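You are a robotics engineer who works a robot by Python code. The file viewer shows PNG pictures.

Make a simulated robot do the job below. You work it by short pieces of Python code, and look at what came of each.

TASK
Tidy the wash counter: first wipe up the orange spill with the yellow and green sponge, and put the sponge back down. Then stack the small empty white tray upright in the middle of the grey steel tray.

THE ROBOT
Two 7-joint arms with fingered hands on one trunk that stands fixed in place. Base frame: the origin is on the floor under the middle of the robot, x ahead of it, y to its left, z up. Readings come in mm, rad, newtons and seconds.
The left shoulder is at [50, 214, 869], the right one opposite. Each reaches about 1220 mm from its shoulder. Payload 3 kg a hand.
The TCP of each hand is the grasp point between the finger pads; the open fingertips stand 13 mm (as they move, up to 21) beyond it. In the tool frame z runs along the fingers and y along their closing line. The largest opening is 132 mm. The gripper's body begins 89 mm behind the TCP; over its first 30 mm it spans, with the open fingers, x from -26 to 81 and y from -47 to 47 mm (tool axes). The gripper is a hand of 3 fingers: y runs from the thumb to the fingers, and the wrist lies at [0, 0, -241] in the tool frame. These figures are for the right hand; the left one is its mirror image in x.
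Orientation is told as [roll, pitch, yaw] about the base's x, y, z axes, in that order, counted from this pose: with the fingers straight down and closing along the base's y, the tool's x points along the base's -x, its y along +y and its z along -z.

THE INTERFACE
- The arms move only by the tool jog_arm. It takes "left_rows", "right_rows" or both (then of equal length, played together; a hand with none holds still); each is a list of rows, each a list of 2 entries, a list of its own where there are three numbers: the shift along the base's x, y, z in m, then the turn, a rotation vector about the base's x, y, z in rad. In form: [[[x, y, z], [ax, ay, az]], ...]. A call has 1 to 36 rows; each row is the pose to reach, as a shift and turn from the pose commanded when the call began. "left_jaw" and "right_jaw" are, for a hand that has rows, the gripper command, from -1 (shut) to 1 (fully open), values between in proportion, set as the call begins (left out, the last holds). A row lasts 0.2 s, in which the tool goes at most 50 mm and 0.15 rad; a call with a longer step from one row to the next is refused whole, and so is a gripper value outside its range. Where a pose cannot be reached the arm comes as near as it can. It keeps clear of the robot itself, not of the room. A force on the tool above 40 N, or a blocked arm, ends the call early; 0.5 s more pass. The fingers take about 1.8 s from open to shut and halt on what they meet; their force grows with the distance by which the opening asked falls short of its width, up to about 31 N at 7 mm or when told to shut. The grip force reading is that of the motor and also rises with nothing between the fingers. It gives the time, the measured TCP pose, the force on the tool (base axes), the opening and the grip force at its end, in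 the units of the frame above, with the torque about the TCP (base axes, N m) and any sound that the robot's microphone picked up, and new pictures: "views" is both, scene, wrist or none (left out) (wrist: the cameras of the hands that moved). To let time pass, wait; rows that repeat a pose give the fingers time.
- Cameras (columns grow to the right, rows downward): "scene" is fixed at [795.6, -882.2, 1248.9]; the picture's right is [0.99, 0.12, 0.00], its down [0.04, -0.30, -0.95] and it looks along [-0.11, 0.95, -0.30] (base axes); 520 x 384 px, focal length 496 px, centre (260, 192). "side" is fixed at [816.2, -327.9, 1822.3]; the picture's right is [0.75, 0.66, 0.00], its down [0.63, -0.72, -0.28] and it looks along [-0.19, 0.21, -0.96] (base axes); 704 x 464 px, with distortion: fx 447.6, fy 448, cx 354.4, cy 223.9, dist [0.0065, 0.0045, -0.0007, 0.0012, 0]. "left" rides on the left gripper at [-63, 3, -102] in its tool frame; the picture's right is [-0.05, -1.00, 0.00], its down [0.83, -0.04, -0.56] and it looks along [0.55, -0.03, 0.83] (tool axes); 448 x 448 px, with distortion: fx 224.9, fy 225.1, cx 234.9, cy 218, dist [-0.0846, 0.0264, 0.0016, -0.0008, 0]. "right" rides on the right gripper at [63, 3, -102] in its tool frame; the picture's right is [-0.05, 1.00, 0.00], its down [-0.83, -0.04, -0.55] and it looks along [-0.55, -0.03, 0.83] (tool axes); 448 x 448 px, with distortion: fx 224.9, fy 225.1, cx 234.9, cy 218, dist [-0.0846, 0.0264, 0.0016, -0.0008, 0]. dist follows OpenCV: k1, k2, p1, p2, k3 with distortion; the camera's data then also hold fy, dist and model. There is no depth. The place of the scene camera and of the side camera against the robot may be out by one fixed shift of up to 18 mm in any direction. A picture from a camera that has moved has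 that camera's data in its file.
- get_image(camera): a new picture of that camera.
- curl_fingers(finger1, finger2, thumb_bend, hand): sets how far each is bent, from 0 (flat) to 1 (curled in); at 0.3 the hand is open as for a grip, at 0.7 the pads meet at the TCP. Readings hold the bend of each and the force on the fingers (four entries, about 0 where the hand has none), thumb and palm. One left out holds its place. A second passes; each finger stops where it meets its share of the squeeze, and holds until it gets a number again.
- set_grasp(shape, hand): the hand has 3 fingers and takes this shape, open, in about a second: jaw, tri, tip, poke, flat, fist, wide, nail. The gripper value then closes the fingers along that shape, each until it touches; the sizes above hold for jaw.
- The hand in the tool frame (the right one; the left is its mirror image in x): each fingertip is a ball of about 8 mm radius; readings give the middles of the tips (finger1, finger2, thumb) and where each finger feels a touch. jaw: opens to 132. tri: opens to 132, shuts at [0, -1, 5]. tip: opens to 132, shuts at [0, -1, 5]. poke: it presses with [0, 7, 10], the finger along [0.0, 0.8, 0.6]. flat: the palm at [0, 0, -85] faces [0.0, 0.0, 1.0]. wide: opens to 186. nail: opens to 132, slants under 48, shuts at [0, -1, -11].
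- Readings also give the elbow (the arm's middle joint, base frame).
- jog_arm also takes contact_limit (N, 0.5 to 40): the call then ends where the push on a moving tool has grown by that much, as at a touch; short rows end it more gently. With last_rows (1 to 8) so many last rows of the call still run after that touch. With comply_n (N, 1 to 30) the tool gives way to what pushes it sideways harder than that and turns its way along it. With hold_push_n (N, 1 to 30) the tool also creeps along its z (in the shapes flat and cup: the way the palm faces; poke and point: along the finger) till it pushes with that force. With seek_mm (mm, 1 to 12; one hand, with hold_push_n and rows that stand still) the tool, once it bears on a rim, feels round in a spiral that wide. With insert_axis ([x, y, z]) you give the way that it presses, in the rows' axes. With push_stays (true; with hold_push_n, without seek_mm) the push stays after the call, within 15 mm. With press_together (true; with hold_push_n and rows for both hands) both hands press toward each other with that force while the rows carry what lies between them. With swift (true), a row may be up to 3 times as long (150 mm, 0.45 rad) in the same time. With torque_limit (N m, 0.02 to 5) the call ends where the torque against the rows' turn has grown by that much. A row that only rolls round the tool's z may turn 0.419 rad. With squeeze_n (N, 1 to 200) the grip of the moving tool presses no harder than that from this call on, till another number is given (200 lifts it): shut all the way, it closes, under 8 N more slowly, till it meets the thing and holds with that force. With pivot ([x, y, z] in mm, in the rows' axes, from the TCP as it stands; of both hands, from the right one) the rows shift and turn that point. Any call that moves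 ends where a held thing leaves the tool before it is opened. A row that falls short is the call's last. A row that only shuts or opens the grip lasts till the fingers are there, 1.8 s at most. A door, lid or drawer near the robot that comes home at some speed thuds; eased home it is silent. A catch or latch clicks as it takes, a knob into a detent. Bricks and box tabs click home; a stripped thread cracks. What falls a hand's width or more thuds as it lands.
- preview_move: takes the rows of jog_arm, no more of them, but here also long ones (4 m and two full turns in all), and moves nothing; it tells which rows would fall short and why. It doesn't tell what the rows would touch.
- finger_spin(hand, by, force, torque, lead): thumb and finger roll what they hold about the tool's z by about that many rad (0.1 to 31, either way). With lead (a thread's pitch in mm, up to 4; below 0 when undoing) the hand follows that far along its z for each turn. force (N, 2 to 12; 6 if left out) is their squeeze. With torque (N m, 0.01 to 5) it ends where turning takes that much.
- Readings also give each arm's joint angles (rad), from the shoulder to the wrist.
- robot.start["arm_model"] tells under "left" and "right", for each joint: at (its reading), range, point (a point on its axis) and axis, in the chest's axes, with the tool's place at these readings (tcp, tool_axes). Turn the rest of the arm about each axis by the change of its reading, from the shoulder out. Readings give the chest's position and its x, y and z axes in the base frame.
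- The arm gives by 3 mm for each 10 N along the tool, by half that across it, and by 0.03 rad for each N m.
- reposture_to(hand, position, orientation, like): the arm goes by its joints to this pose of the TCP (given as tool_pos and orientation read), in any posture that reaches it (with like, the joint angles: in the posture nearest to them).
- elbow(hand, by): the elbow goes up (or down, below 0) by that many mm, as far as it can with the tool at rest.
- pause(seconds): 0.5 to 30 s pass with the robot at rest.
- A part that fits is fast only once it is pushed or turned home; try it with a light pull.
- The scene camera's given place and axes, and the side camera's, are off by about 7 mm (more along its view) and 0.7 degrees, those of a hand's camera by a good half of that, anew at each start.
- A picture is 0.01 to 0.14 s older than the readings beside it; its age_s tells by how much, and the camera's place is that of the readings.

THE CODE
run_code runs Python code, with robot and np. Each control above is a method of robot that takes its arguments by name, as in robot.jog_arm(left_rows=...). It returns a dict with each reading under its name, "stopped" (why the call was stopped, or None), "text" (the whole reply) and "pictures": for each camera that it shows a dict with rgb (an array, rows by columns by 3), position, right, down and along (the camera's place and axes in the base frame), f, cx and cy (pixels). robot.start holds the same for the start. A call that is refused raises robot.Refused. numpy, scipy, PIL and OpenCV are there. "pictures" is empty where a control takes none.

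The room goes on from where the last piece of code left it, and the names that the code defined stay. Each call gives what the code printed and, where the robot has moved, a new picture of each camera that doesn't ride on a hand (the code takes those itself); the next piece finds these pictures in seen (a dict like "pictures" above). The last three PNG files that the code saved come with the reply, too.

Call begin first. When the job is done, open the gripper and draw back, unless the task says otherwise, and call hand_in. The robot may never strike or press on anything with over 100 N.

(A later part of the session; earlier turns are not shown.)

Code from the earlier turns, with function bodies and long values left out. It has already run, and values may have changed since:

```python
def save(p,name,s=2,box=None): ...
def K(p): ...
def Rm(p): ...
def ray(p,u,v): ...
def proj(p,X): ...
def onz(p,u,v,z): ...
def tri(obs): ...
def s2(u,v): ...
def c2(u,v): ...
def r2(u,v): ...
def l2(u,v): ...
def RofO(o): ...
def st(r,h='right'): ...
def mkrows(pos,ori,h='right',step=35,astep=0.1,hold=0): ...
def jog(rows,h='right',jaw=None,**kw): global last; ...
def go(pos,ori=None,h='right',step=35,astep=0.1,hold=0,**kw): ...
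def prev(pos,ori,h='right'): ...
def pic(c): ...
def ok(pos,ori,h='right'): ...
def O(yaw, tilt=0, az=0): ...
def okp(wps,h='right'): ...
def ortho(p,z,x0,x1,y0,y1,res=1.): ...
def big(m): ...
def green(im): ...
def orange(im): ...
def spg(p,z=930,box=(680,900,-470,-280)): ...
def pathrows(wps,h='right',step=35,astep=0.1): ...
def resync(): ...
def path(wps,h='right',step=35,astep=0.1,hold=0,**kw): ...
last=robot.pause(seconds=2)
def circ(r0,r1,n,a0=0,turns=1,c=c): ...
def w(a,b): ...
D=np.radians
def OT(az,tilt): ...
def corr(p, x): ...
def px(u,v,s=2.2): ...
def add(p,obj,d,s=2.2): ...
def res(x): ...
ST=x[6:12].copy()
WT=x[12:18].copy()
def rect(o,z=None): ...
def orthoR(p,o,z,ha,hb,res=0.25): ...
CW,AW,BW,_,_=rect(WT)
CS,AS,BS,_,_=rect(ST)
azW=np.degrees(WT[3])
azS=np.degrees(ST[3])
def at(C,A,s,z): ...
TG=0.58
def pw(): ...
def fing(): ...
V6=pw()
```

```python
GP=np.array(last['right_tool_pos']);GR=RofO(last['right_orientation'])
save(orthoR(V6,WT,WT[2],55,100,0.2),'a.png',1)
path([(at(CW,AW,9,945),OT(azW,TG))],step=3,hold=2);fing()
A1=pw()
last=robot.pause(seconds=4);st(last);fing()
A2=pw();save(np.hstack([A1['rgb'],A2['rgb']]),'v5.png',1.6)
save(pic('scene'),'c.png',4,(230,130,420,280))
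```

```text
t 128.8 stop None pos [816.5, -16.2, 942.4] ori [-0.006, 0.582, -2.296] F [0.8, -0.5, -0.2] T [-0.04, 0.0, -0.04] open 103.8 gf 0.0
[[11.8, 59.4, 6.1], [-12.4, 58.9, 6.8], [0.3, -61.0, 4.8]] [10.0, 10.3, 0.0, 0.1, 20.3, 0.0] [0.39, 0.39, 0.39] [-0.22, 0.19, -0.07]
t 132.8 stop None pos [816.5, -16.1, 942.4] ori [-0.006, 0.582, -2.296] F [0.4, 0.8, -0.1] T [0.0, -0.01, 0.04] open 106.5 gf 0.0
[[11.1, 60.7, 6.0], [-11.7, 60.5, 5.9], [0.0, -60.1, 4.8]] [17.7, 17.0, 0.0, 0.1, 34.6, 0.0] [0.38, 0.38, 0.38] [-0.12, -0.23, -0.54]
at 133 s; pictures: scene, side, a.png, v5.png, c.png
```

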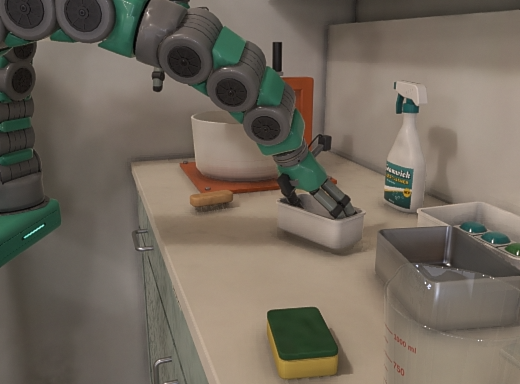

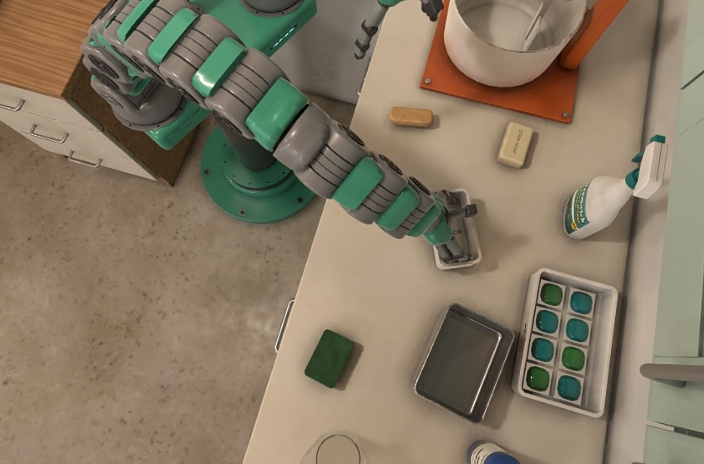

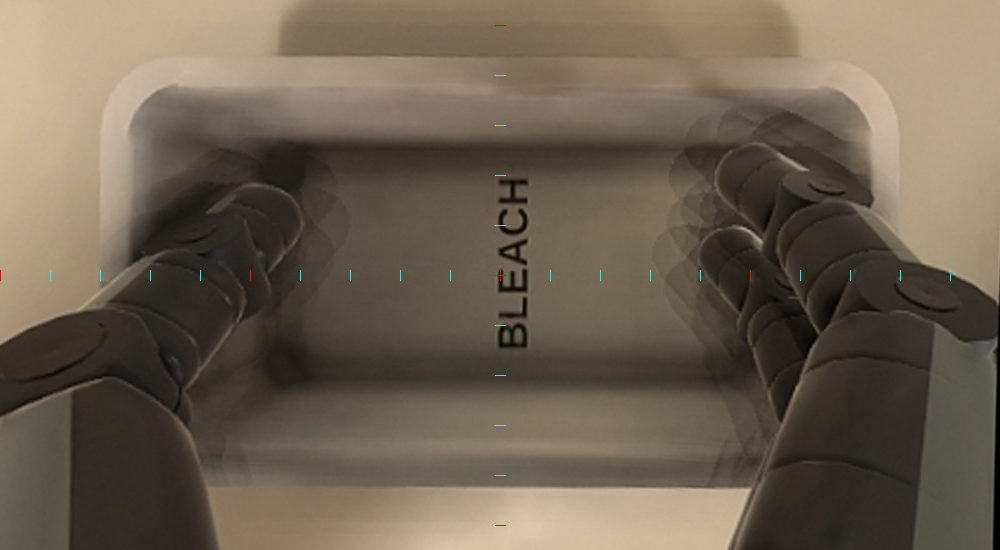

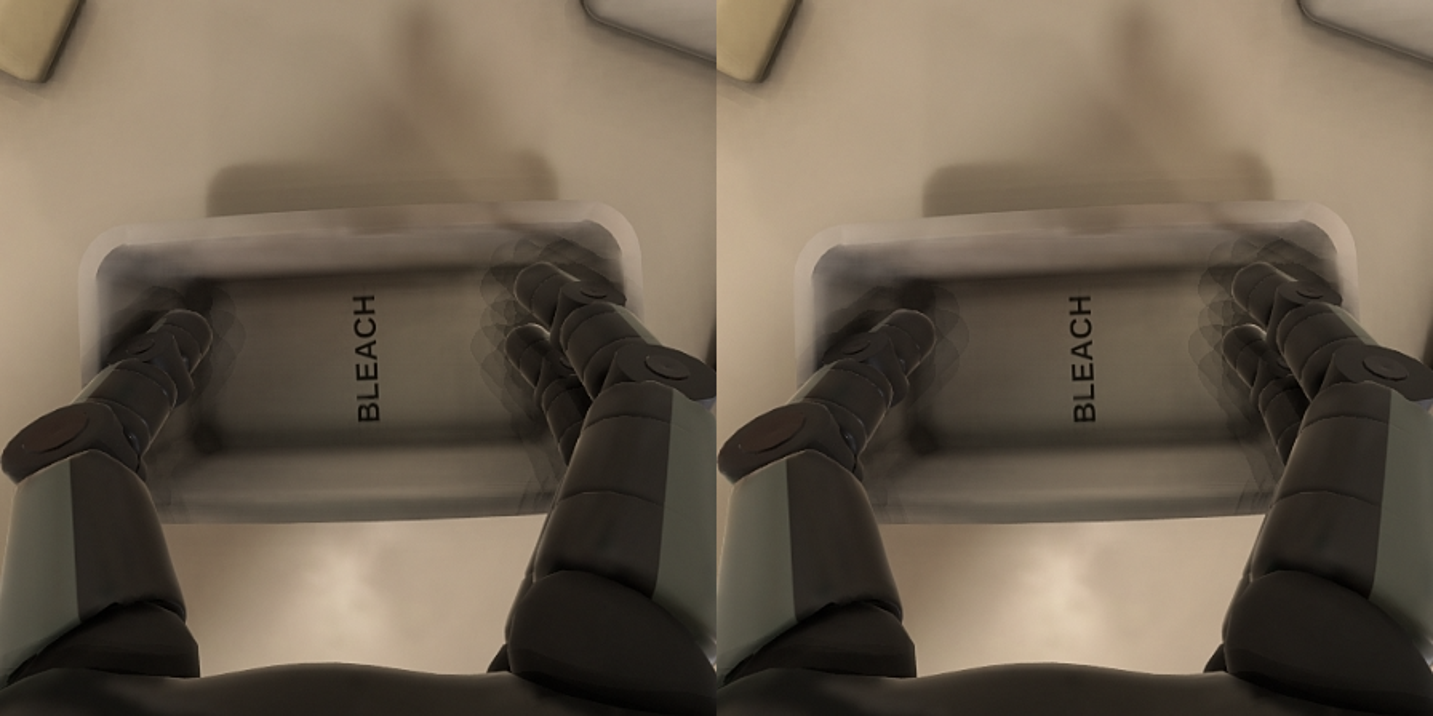

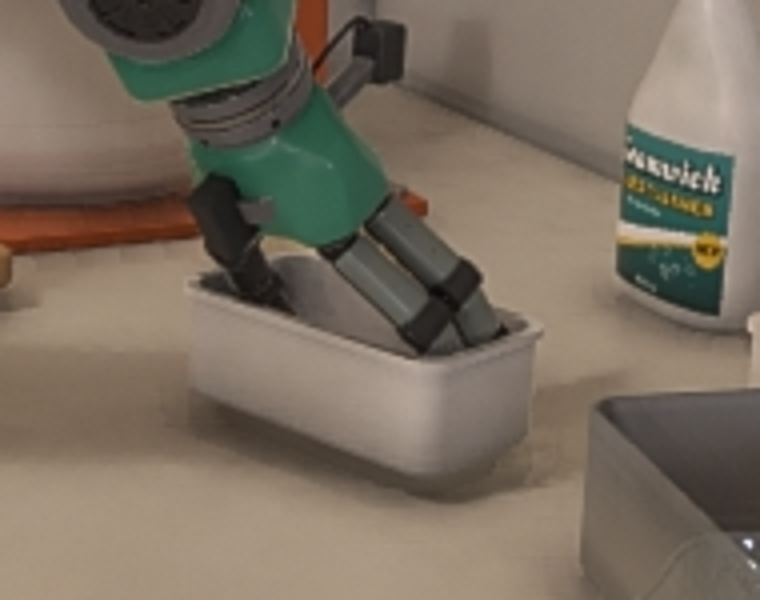

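```python
path([(at(CW,AW,9,985),OT(azW,TG))],step=10,hold=1);fing()
path([(at(CW,AW,9,1025),OT(azW,TG))],step=12,hold=2);fing()
A3=pw();save(np.hstack([A2['rgb'],A3['rgb']]),'v5.png',1.6)
```

```text
t 134.3 stop None pos [817.7, -15.9, 984.3] ori [-0.006, 0.582, -2.296] F [0.2, 0.5, -0.2] T [0.01, -0.02, -0.02] open 99.8 gf 0.0
[[11.8, 57.0, 5.8], [-12.8, 57.2, 5.3], [-0.1, -58.5, 4.8]] [0.0, 0.2, 0.0, 0.0, 0.1, 0.0] [0.4, 0.4, 0.4] None
t 135.9 stop None pos [819.5, -14.0, 1023.8] ori [-0.006, 0.582, -2.296] F [-1.4, 0.7, 0.6] T [0.02, -0.03, 0.0] open 105.7 gf 0.1
[[11.6, 61.2, 5.4], [-11.9, 60.7, 5.9], [-0.6, -63.0, 3.8]] [0.1, 0.2, 0.1, 0.0, 0.0, 0.0] [0.38, 0.38, 0.38] [0.03, 0.18, 0.22]
at 136 s; pictures: scene, side, v5.png
```

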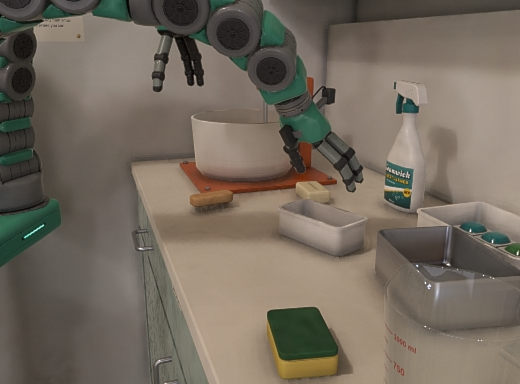

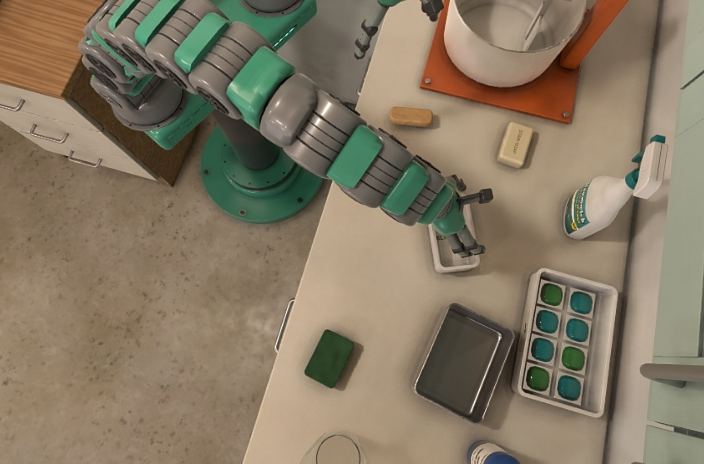

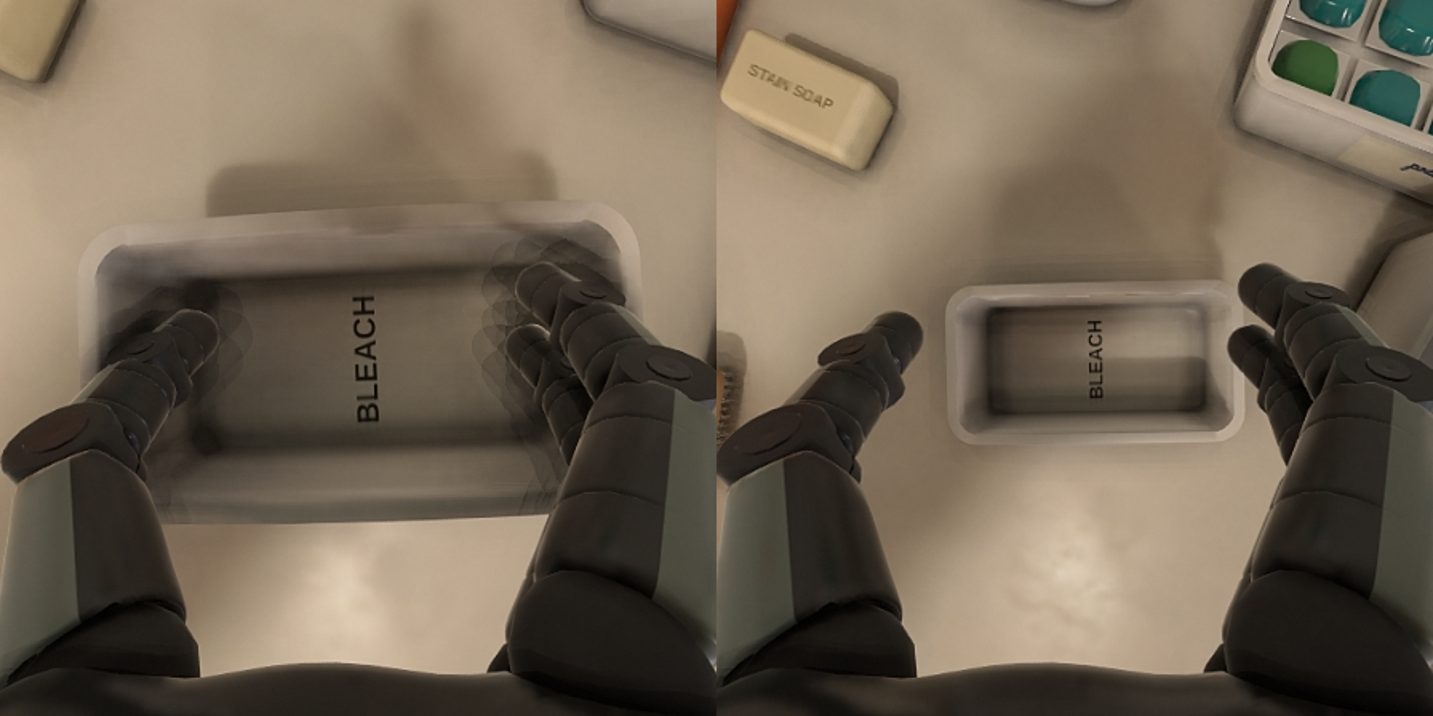

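```python
save(A3,'v5.png',2.2)
save(orthoR(A3,WT,WT[2],60,100,0.2),'a.png',1)
print(last['text'])
```

```text
t: 135.9
left_tool_pos: [520.6, 115.2, 1169.7]
left_orientation: [0.0, 0.001, -0.25]
left_ft_force: [0.0, 0.7, -0.1]
left_mean force: [-0.08, -0.18, -0.4]
left_torque: [-0.03, 0.03, -0.01]
left_opening: 131.9
left_grasp_force: 0.0
left_shape: jaw
left_bend: [0.3, 0.3, 0.3]
left_finger forces: [0.0, 0.0, 0.1, 0.1, 0.1, 0.0]
left_fingertips: [[-12.2, 74.5, 4.7], [11.9, 73.7, 5.0], [0.4, -75.1, 4.5]]
left_joint angles: [-0.206, 0.079, 0.0, 0.288, 0.002, 0.586, 1.527]
left_elbow: [278.7, 165.5, 1477.4]
right_tool_pos: [819.5, -14.0, 1023.8]
right_orientation: [-0.006, 0.582, -2.296]
right_ft_force: [-1.4, 0.7, 0.6]
right_mean force: [0.03, 0.18, 0.22]
right_torque: [0.02, -0.03, 0.0]
right_opening: 105.7
right_grasp_force: 0.1
right_shape: jaw
right_bend: [0.38, 0.38, 0.38]
right_finger forces: [0.1, 0.2, 0.1, 0.0, 0.0, 0.0]
right_fingertips: [[11.6, 61.2, 5.4], [-11.9, 60.7, 5.9], [-0.6, -63.0, 3.8]]
right_joint angles: [-0.185, 0.262, 0.063, 0.227, 0.358, 0.347, 0.682]
right_elbow: [476.2, -174.0, 1325.5]
right joints allow a turn about the tool's z of: [2.269, -3.665]
chest position: [0.5, 0.1, 953.4]
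chest axes: [[1.0, 0.0, 0.0], [0.0, 1.0, 0.0], [0.0, 0.0, 1.0]]
at 136 s; pictures: v5.png, a.png
```

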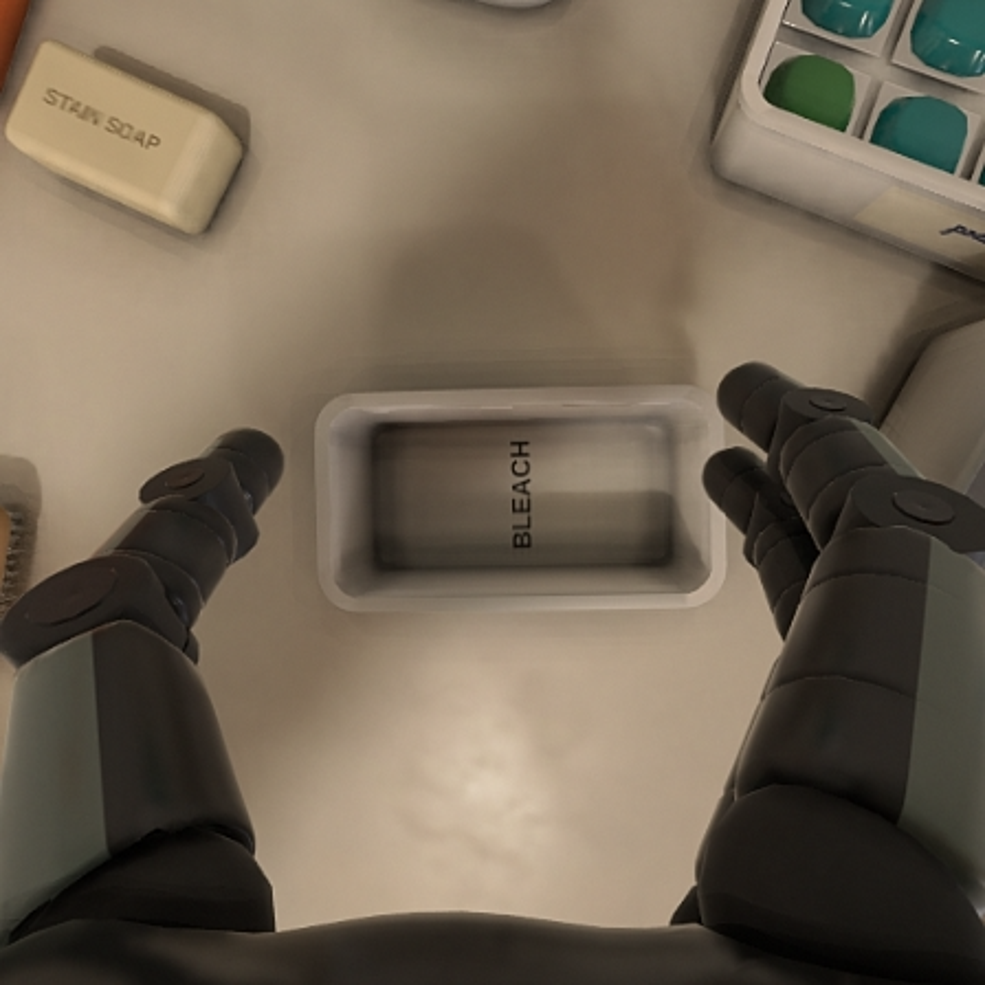

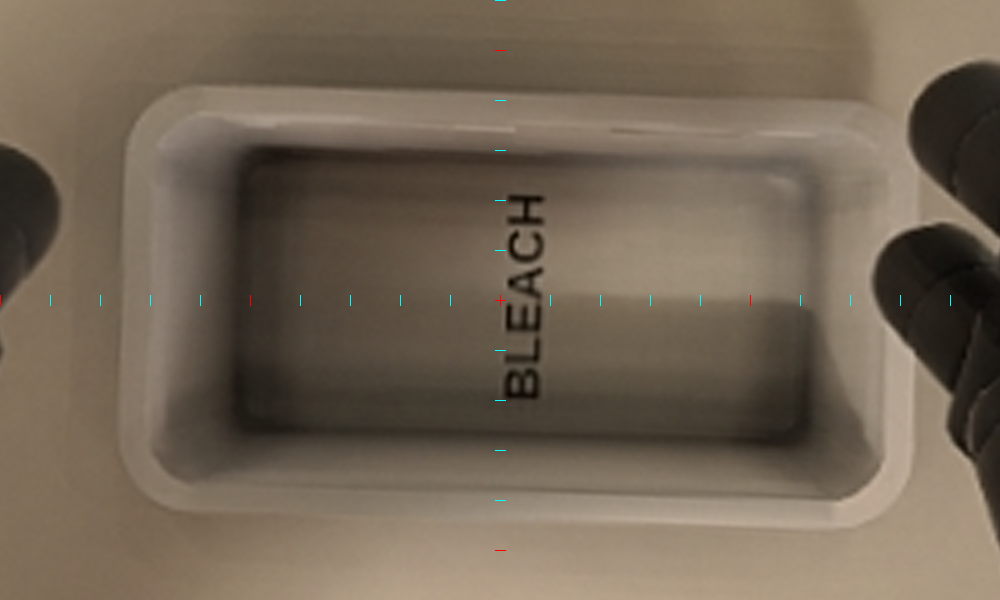

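```python
WT0=WT.copy()
WT[:2]=(CW-1.2*AW-3.8*BW)[:2];WT[3]-=D(1.3);CW,AW,BW,_,_=rect(WT);azW=np.degrees(WT[3])
def curl(a,b=None,t=None):
    global last
    last=robot.curl_fingers(finger1=a,finger2=a if b is None else b,thumb_bend=a if t is None else t,hand='right')
    print('curl',a,'t',last['t'],'open',last['right_opening'],last['right_shape'],end=' ');fing();tch()
def tch():
    for l in last['text'].split('\n'):
        if 'touch' in l or 'sound' in l: print('    ',l)
def wait(s):
    global last
    last=robot.pause(seconds=s);print('wait t',last['t'],'open',last['right_opening'],end=' ');fing();tch()
for a in [0.44,0.40,0.38,0.36,0.33,0.44]: curl(a)
wait(2)
```

```text
curl 0.44 t 137.1 open 88.8 fingers [[12.2, 51.0, 5.1], [-12.6, 52.1, 5.1], [0.2, -52.0, 3.4]] [0.0, 0.0, 0.0, 0.1, 0.0, 0.1] [0.44, 0.44, 0.43] [0.05, -0.06, 0.04]
curl 0.4 t 138.0 open 101.1 fingers [[11.8, 57.3, 5.3], [-12.0, 56.4, 5.1], [0.3, -59.6, 3.8]] [0.1, 0.0, 0.0, 0.0, 0.0, 0.1] [0.4, 0.4, 0.41] [0.06, 0.04, -0.02]
curl 0.38 t 138.8 open 107.4 fingers [[11.3, 61.2, 5.2], [-12.5, 61.0, 5.0], [-0.1, -61.7, 4.3]] [0.1, 0.0, 0.0, 0.0, 0.1, 0.1] [0.38, 0.38, 0.39] [0.12, 0.01, 0.02]
curl 0.36 t 139.7 open 114.2 fingers [[11.6, 64.6, 5.1], [-11.6, 63.9, 4.7], [0.5, -64.7, 3.7]] [0.0, 0.1, 0.1, 0.0, 0.0, 0.0] [0.36, 0.36, 0.37] [0.12, -0.19, 0.14]
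curl 0.33 t 140.6 open 124.4 fingers [[11.6, 68.4, 4.9], [-11.8, 68.4, 4.7], [0.1, -70.2, 4.2]] [0.0, 0.1, 0.0, 0.0, 0.0, 0.0] [0.33, 0.33, 0.34] [-0.23, -0.03, -0.11]
curl 0.44 t 141.9 open 97.6 fingers [[11.2, 54.0, 5.9], [-11.9, 52.9, 5.7], [-0.2, -57.6, 5.3]] [0.0, 0.0, 0.0, 0.0, 0.0, 0.0] [0.42, 0.42, 0.39] [-0.12, -0.07, 0.01]
wait t 143.9 open 89.0 [[12.2, 51.5, 4.8], [-12.2, 51.0, 5.0], [0.0, -51.7, 3.8]] [0.1, 0.1, 0.0, 0.1, 0.0, 0.0] [0.44, 0.44, 0.43] [0.1, 0.03, 0.04]
at 144 s; pictures: scene, side
```

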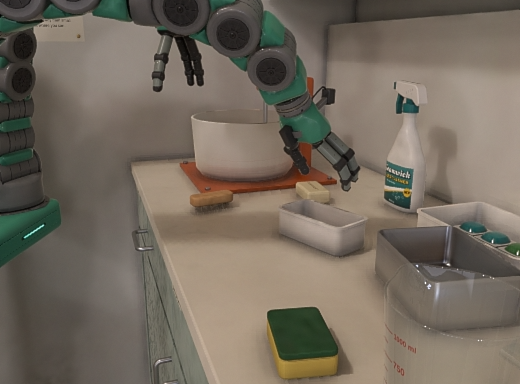

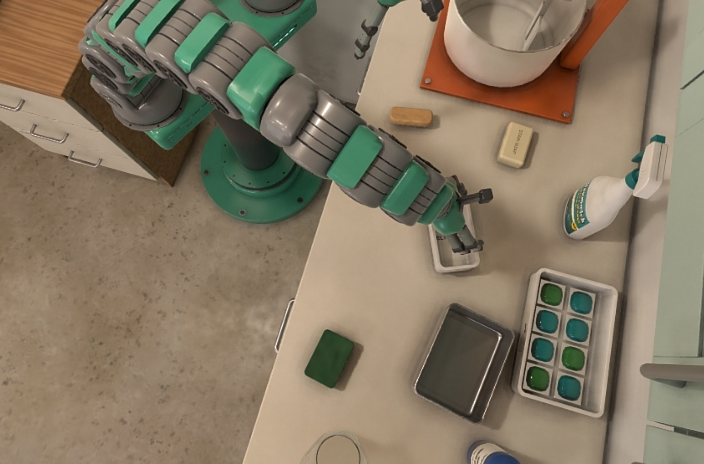

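```python
path([(at(CW,AW,5,975),OT(azW,TG))],step=15,hold=1)
path([(at(CW,AW,7,955),OT(azW,TG)),(at(CW,AW,10.5,931.5),OT(azW,TG))],step=5,hold=2,contact_limit=3);fing();tch()
curl(0.40)
curl(0.38)
for i in range(3):
    if last['right_finger forces'][4]>50: break
    wait(2)
V6=pw();save(V6,'v5.png',2.2)
save(pic('scene'),'c.png',4,(230,130,420,280))
```

```text
t 145.1 stop None pos [818.0, -21.1, 973.4] ori [-0.004, 0.581, -2.318] F [-0.2, -0.3, -0.7] T [0.02, 0.02, -0.02] open 89.0 gf 0.0
t 147.7 stop None pos [819.8, -18.6, 931.2] ori [-0.002, 0.58, -2.318] F [-0.2, 0.8, -0.5] T [-0.04, 0.0, -0.01] open 89.0 gf 0.0
[[12.2, 51.5, 4.8], [-12.2, 51.0, 5.0], [0.0, -51.7, 3.8]] [0.0, 0.1, 0.0, 0.0, 0.0, 0.0] [0.44, 0.44, 0.43] [-0.31, 0.14, 0.09]
curl 0.4 t 148.6 open 101.5 fingers [[12.1, 55.8, 5.2], [-12.6, 57.3, 5.1], [0.5, -59.0, 5.2]] [0.0, 0.1, 0.0, 0.0, 0.1, 0.0] [0.4, 0.4, 0.4] [-0.05, -0.19, -0.12]
curl 0.38 t 149.7 open 106.2 fingers [[11.9, 59.1, 6.3], [-11.8, 59.5, 6.7], [0.2, -60.2, 5.1]] [7.5, 7.1, 0.1, 0.0, 14.7, 0.0] [0.39, 0.39, 0.39] [-0.11, -0.09, 0.14]
     right_touch: [[11.3, 72.0, -15.2], [-12.5, 71.1, -15.0], [0.8, -72.3, -17.8]]
wait t 151.7 open 106.0 [[11.9, 59.1, 6.3], [-11.8, 59.5, 6.7], [-0.4, -60.8, 4.4]] [7.9, 7.8, 0.1, 0.1, 15.8, 0.1] [0.39, 0.39, 0.39] [0.11, -0.12, 0.31]
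     right_touch: [[11.4, 71.6, -15.8], [-11.8, 72.0, -14.7], [0.0, -72.3, -18.2]]
wait t 153.7 open 106.0 [[11.9, 59.1, 6.3], [-11.8, 59.5, 6.7], [-0.4, -60.8, 4.4]] [7.8, 7.8, 0.0, 0.1, 15.7, 0.0] [0.39, 0.39, 0.39] [0.0, 0.02, 0.34]
     right_touch: [[12.6, 71.8, -14.5], [-12.3, 72.5, -14.9], [0.6, -71.9, -18.3]]
wait t 155.7 open 106.0 [[11.9, 59.1, 6.3], [-11.8, 59.5, 6.7], [-0.4, -60.8, 4.4]] [7.9, 7.9, 0.1, 0.0, 15.6, 0.1] [0.39, 0.39, 0.39] [0.1, -0.16, 0.17]
     right_touch: [[12.3, 71.7, -15.4], [-11.9, 71.5, -15.0], [0.0, -72.6, -17.8]]
at 156 s; pictures: scene, side, v5.png, c.png
```

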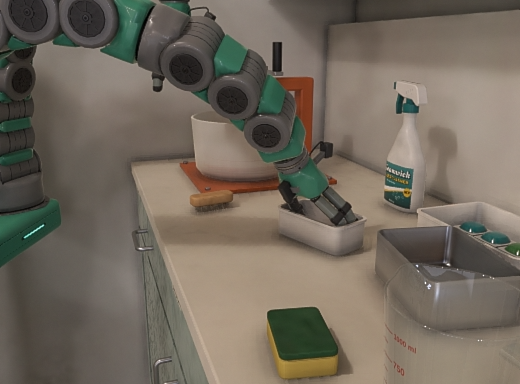

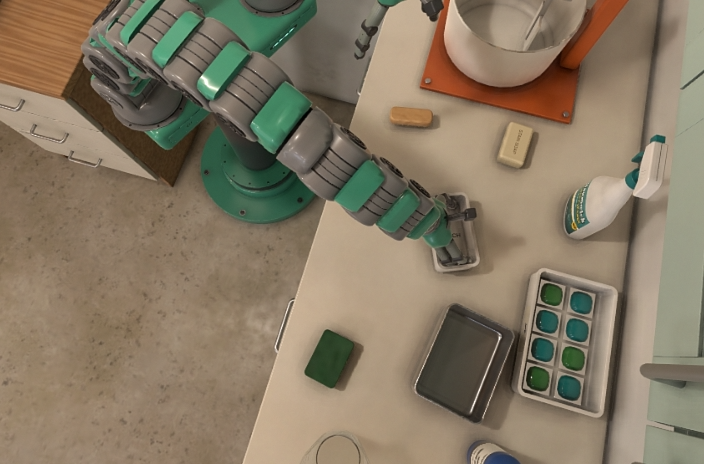

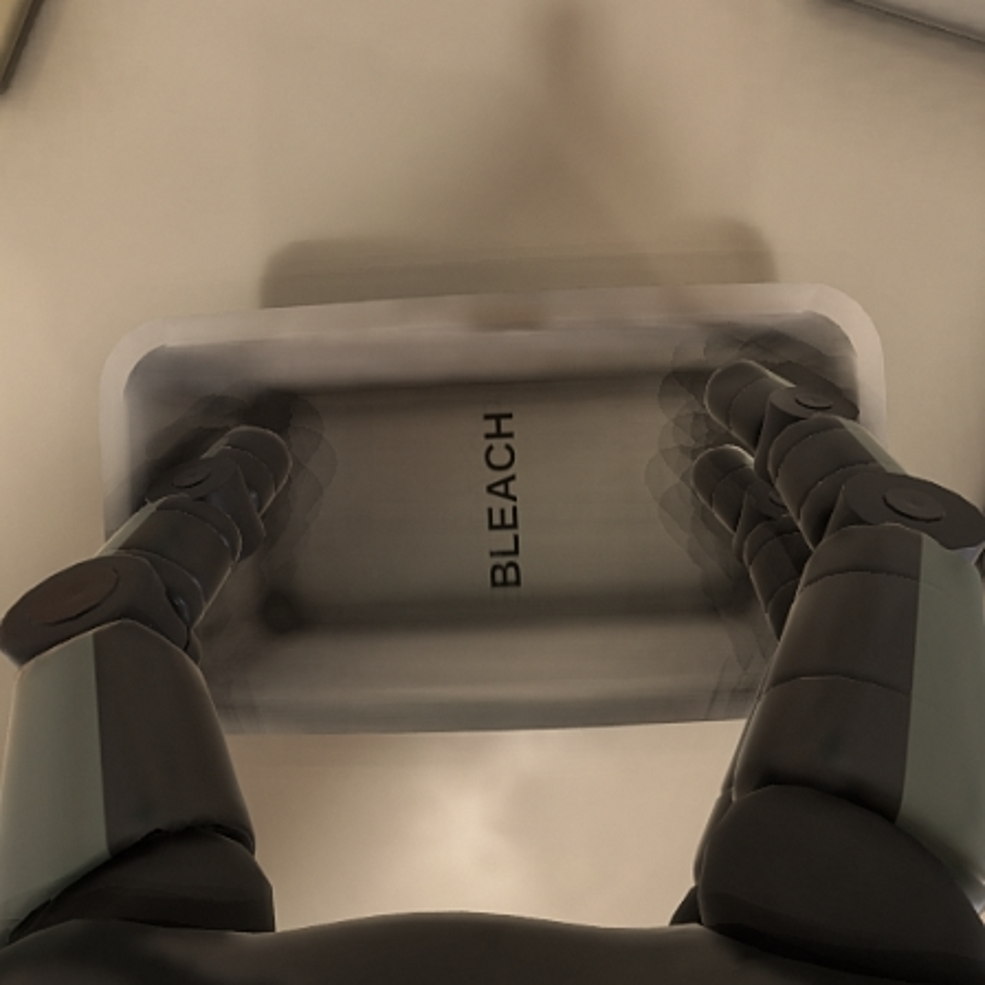

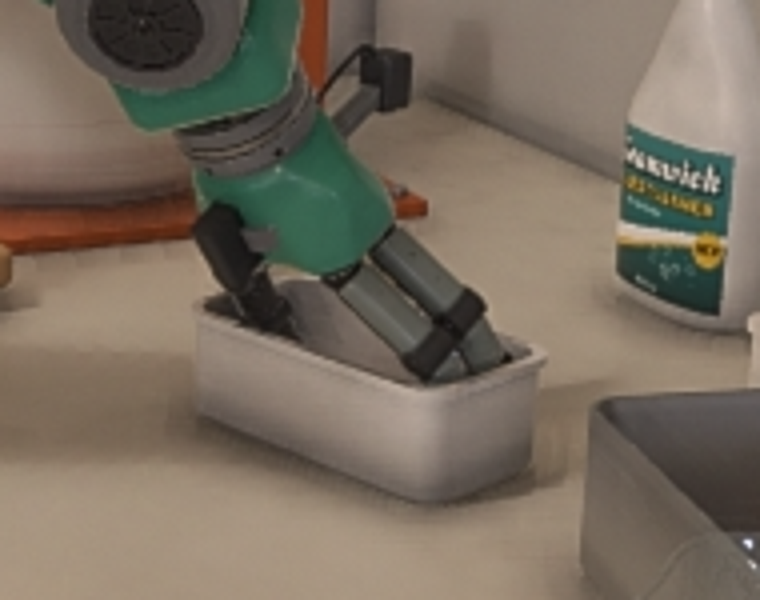

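```python
GP=np.array(last['right_tool_pos']);GR=RofO(last['right_orientation'])
def held(): return last['right_finger forces'][4]>6
path([(at(CW,AW,10.5,939.5),OT(azW,TG))],step=3,hold=2);fing()
A1=pw()
wait(6)
for i in range(2):
    if not held(): break
    path([(at(CW,AW,10.5,948),OT(azW,TG)),(at(CW,AW,-15,942),OT(azW-5,TG)),(at(CW,AW,10.5,941),OT(azW,TG))],step=10,hold=1);fing()
wait(4)
A2=pw();save(np.hstack([V6['rgb'],A1['rgb'],A2['rgb']]),'v5.png',1.2)
save(pic('scene'),'c.png',4,(230,130,420,280))
```

```text
t 156.8 stop None pos [820.0, -18.7, 938.6] ori [-0.002, 0.582, -2.319] F [0.3, -0.1, 0.5] T [0.04, -0.01, 0.01] open 106.0 gf 16.0
[[11.9, 59.1, 6.3], [-11.8, 59.5, 6.7], [-0.4, -60.8, 4.4]] [7.8, 7.8, 0.1, 0.1, 15.6, 0.1] [0.39, 0.39, 0.39] [-0.15, 0.21, -0.44]
wait t 162.8 open 106.0 [[11.9, 59.1, 6.3], [-11.8, 59.5, 6.7], [-0.4, -60.8, 4.4]] [7.9, 7.8, 0.0, 0.1, 15.6, 0.0] [0.39, 0.39, 0.39] [0.0, 0.0, -0.46]
     right_touch: [[12.0, 72.1, -14.6], [-12.3, 71.7, -14.4], [0.0, -72.3, -18.2]]
t 164.7 stop None pos [819.6, -17.8, 940.5] ori [-0.006, 0.577, -2.319] F [0.0, 0.0, -0.6] T [-0.02, 0.0, -0.01] open 106.0 gf 15.5
[[11.9, 59.1, 6.3], [-11.8, 59.5, 6.7], [-0.4, -60.8, 4.4]] [7.8, 7.9, 0.0, 0.1, 15.5, 0.1] [0.39, 0.39, 0.39] None
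t 166.8 stop None pos [820.0, -18.1, 940.1] ori [-0.004, 0.577, -2.317] F [-0.4, 0.9, -0.1] T [-0.01, -0.01, -0.01] open 106.0 gf 15.7
[[11.9, 59.1, 6.3], [-11.8, 59.5, 6.7], [-0.4, -60.8, 4.4]] [7.7, 7.8, 0.0, 0.0, 15.6, 0.1] [0.39, 0.39, 0.39] None
wait t 170.8 open 106.0 [[11.9, 59.1, 6.3], [-11.8, 59.5, 6.7], [-0.4, -60.8, 4.4]] [7.8, 7.7, 0.1, 0.0, 15.6, 0.0] [0.39, 0.39, 0.39] [0.02, -0.04, -0.51]
     right_touch: [[11.8, 71.6, -15.4], [-11.8, 71.8, -15.5], [0.2, -71.9, -17.6]]
at 171 s; pictures: scene, side, v5.png, c.png
```

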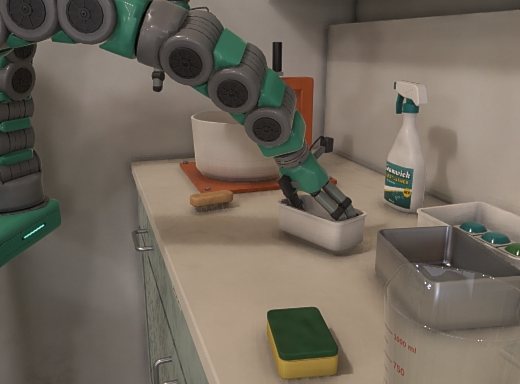

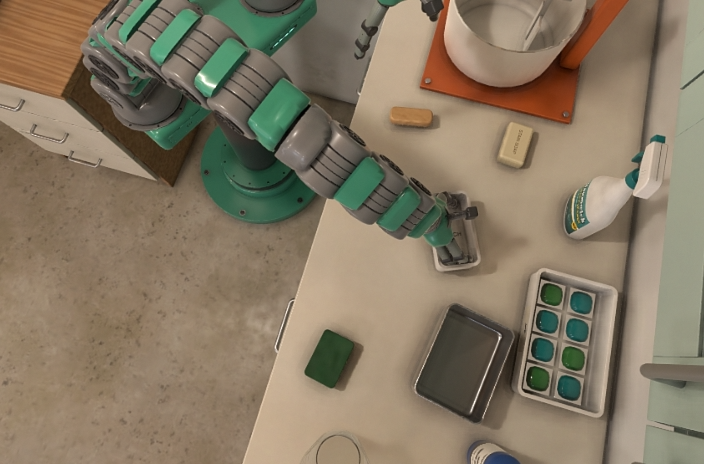

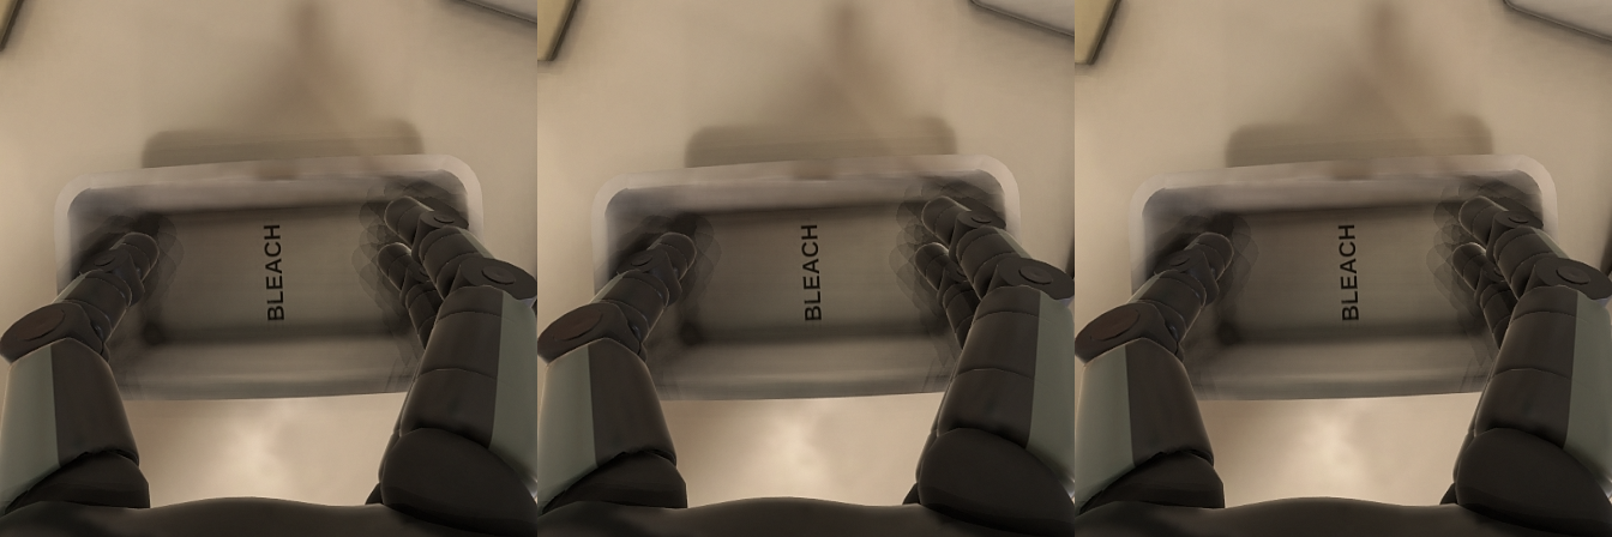

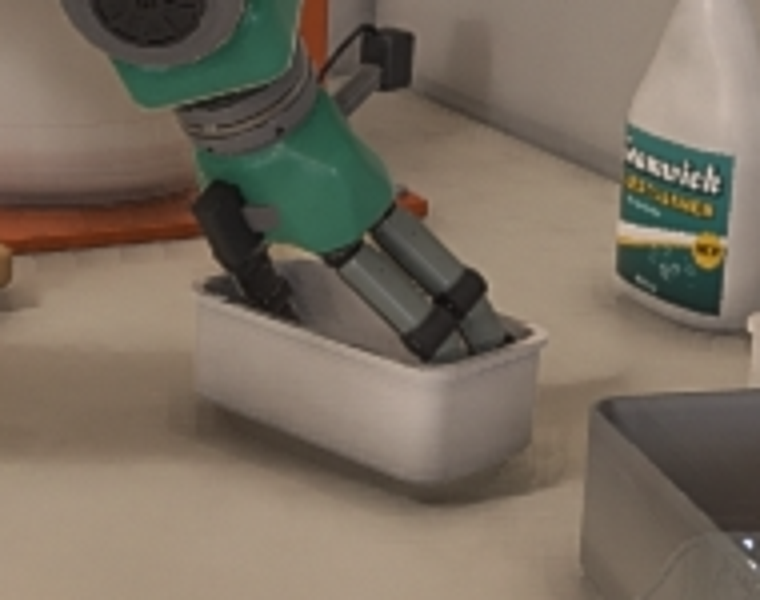

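```python
off=GP-CW; sG=off@AW; bG=off@BW; print('offset',sG,bG,GP[2])
path([([800,-50,950],OT(azW-8,TG)),([790,-110,955],OT(25,TG))],step=12,astep=0.05);fing()
assert held()
path([([810,-190,975],OT(azS,TG)),(at(CS,AS,-150,978),OT(azS,TG))],step=12,astep=0.05,hold=1);fing()
assert held()
path([(at(CS,AS,-135,1020),OT(azS,0.62))],step=10,astep=0.02,hold=2);fing()
A4=pw();save(A4,'v5.png',2.2)
```

```text
offset 10.121936305200904 0.7346937309213858 931.4
t 173.3 stop None pos [788.7, -109.8, 955.4] ori [-0.002, 0.579, -2.706] F [-0.1, -0.1, -0.1] T [-0.01, -0.01, 0.01] open 106.0 gf 16.0
[[11.9, 59.1, 6.3], [-11.8, 59.5, 6.7], [-0.4, -60.8, 4.4]] [7.8, 7.7, 0.0, 0.0, 15.6, 0.0] [0.39, 0.39, 0.39] None
t 176.4 stop None pos [838.1, -253.6, 977.8] ori [-0.003, 0.576, -2.89] F [-0.5, 0.4, -0.4] T [-0.03, 0.0, 0.02] open 106.0 gf 15.3
[[11.9, 59.1, 6.3], [-11.8, 59.5, 6.7], [-0.4, -60.8, 4.4]] [7.8, 7.8, 0.0, 0.0, 15.6, 0.0] [0.39, 0.39, 0.39] None
t 177.8 stop None pos [851.2, -246.9, 1018.8] ori [-0.005, 0.619, -2.892] F [-0.4, -0.1, -0.5] T [-0.01, -0.03, 0.0] open 106.0 gf 15.0
[[11.9, 59.1, 6.3], [-11.8, 59.5, 6.7], [-0.4, -60.8, 4.4]] [7.8, 7.8, 0.0, 0.0, 15.6, 0.0] [0.39, 0.39, 0.39] [0.04, 0.25, -0.11]
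at 178 s; pictures: scene, side, v5.png
```

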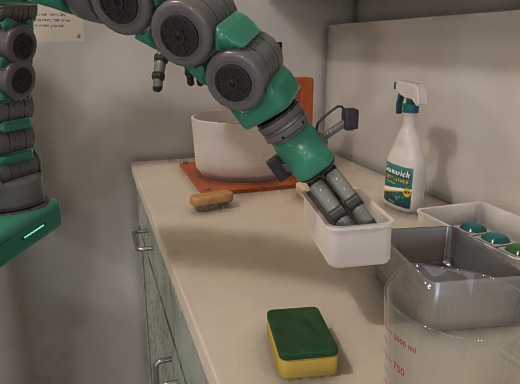

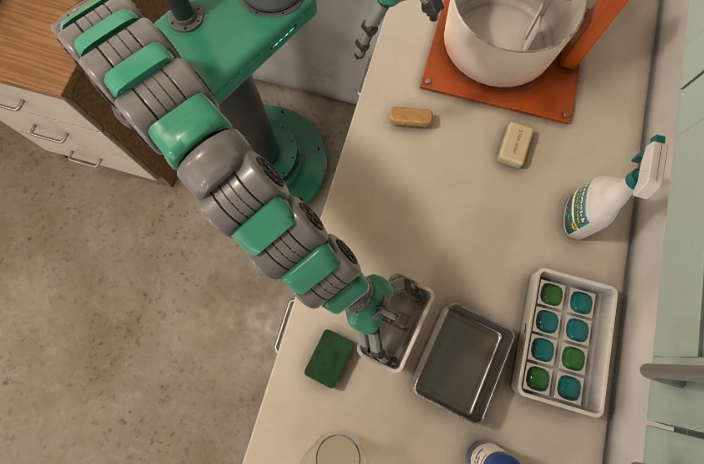

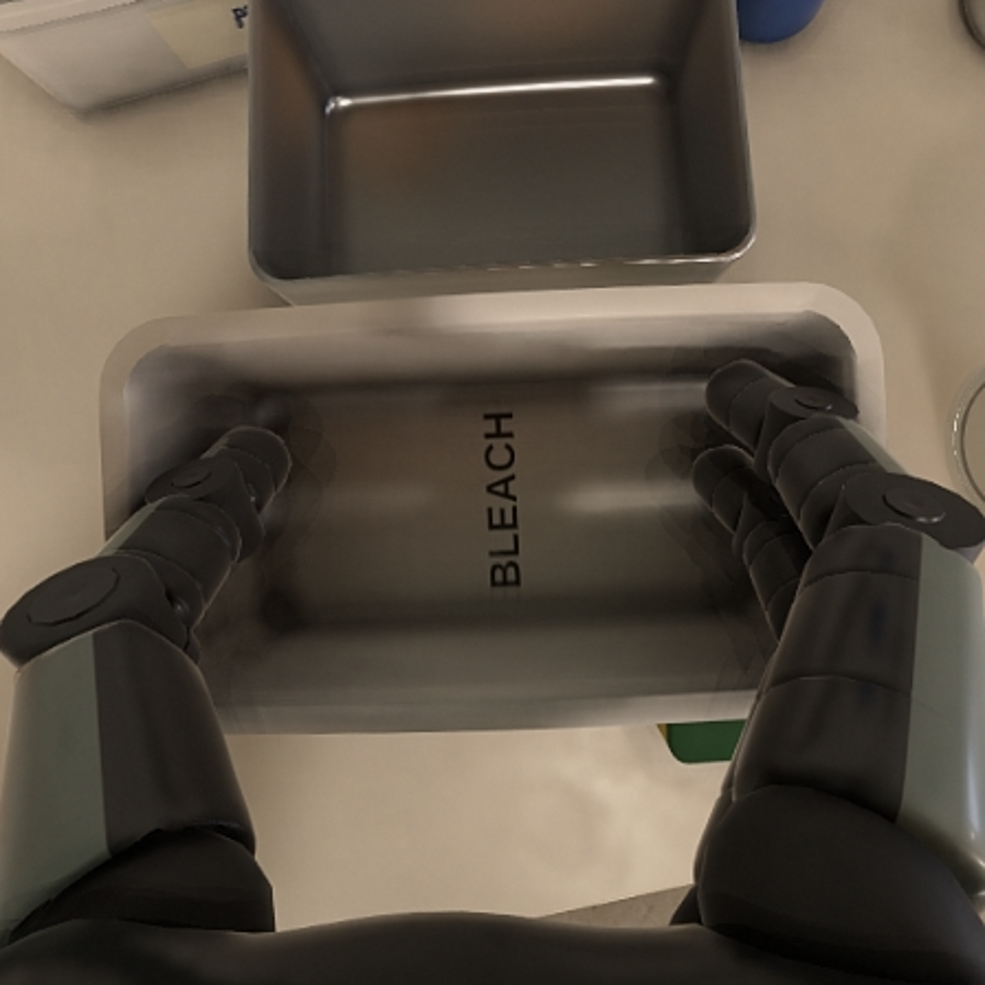

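```python
save(np.vstack([orthoR(V6,WT,WT[2],60,110,0.25),orthoR(A4,ST,ST[2],75,110,0.25)]),'a.png',1)
print(okp([(at(CS,AS,-40,1018),OT(azS,0.66)),(at(CS,AS,4,1018),OT(azS,0.66)),(at(CS,AS,6,985),OT(azS,0.64)),(at(CS,AS,8,955),OT(azS,0.6)),(at(CS,AS,10,942),OT(azS,TG)),(at(CS,AS,10,930),OT(azS,TG))]))
```

```text
OK
at 178 s; pictures: scene, side, a.png
```

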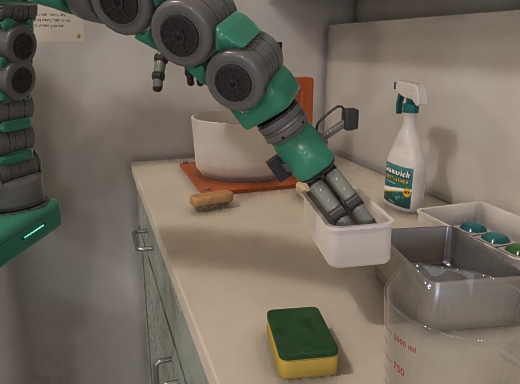

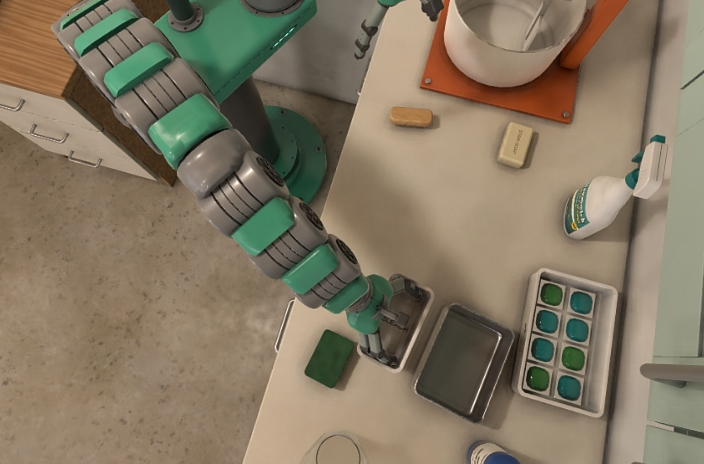

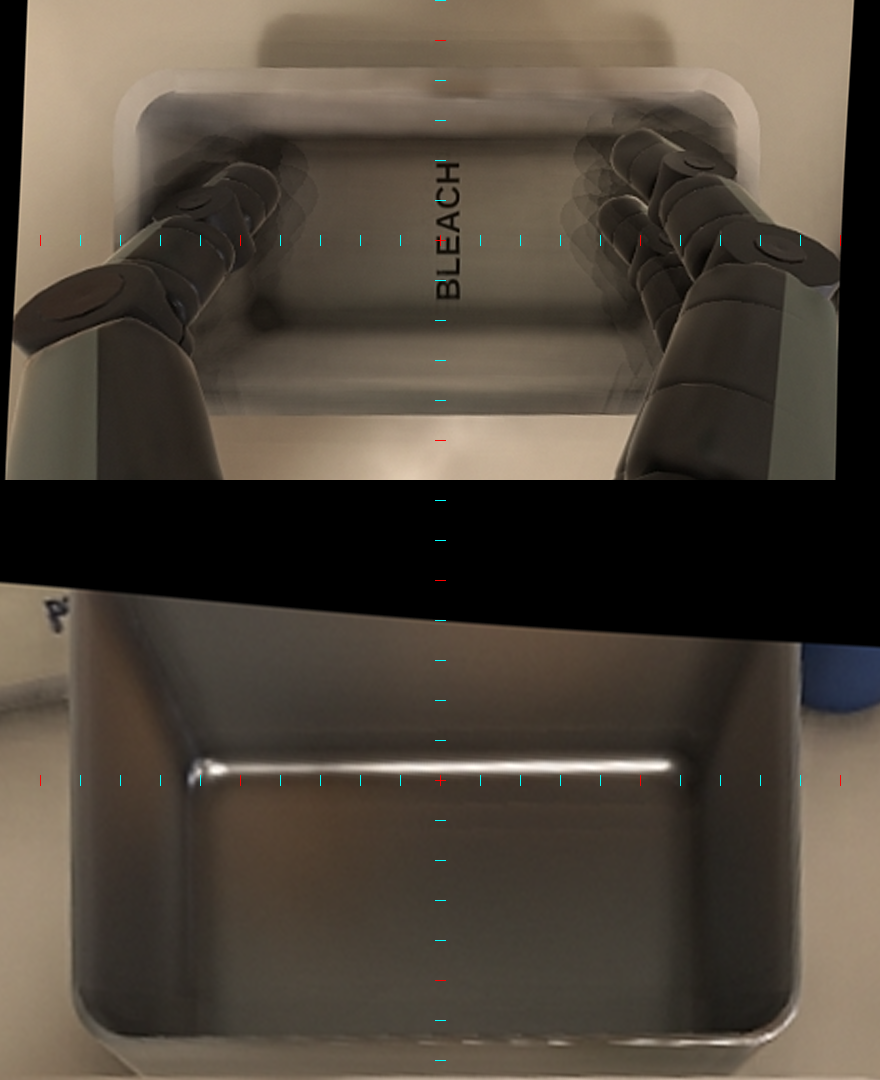

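```python
C2=CS+0.9*BS
path([(at(C2,AS,-40,1019),OT(azS,0.66)),(at(C2,AS,4,1018),OT(azS,0.66))],step=12,astep=0.02,hold=2);fing()
d=np.array(last['right_tool_pos'])-C2;print(d@AS,d@BS)
A5=pw();save(A5,'v5.png',2.2)
save(pic('scene'),'c.png',3.5,(290,110,520,330))
save(pic('side'),'s.png',4,(360,250,580,450))
```

```text
t 180.8 stop None pos [986.6, -212.2, 1018.0] ori [0.002, 0.661, -2.884] F [-0.6, 0.1, -1.0] T [0.01, -0.04, 0.02] open 106.0 gf 15.3
[[11.9, 59.1, 6.3], [-11.8, 59.5, 6.7], [-0.1, -62.2, 4.3]] [7.8, 7.7, 0.0, 0.0, 15.6, 0.0] [0.39, 0.39, 0.39] [0.17, -0.25, 0.06]
3.9141561752342726 0.1356251069057309
at 181 s; pictures: scene, side, v5.png, c.png, s.png
```

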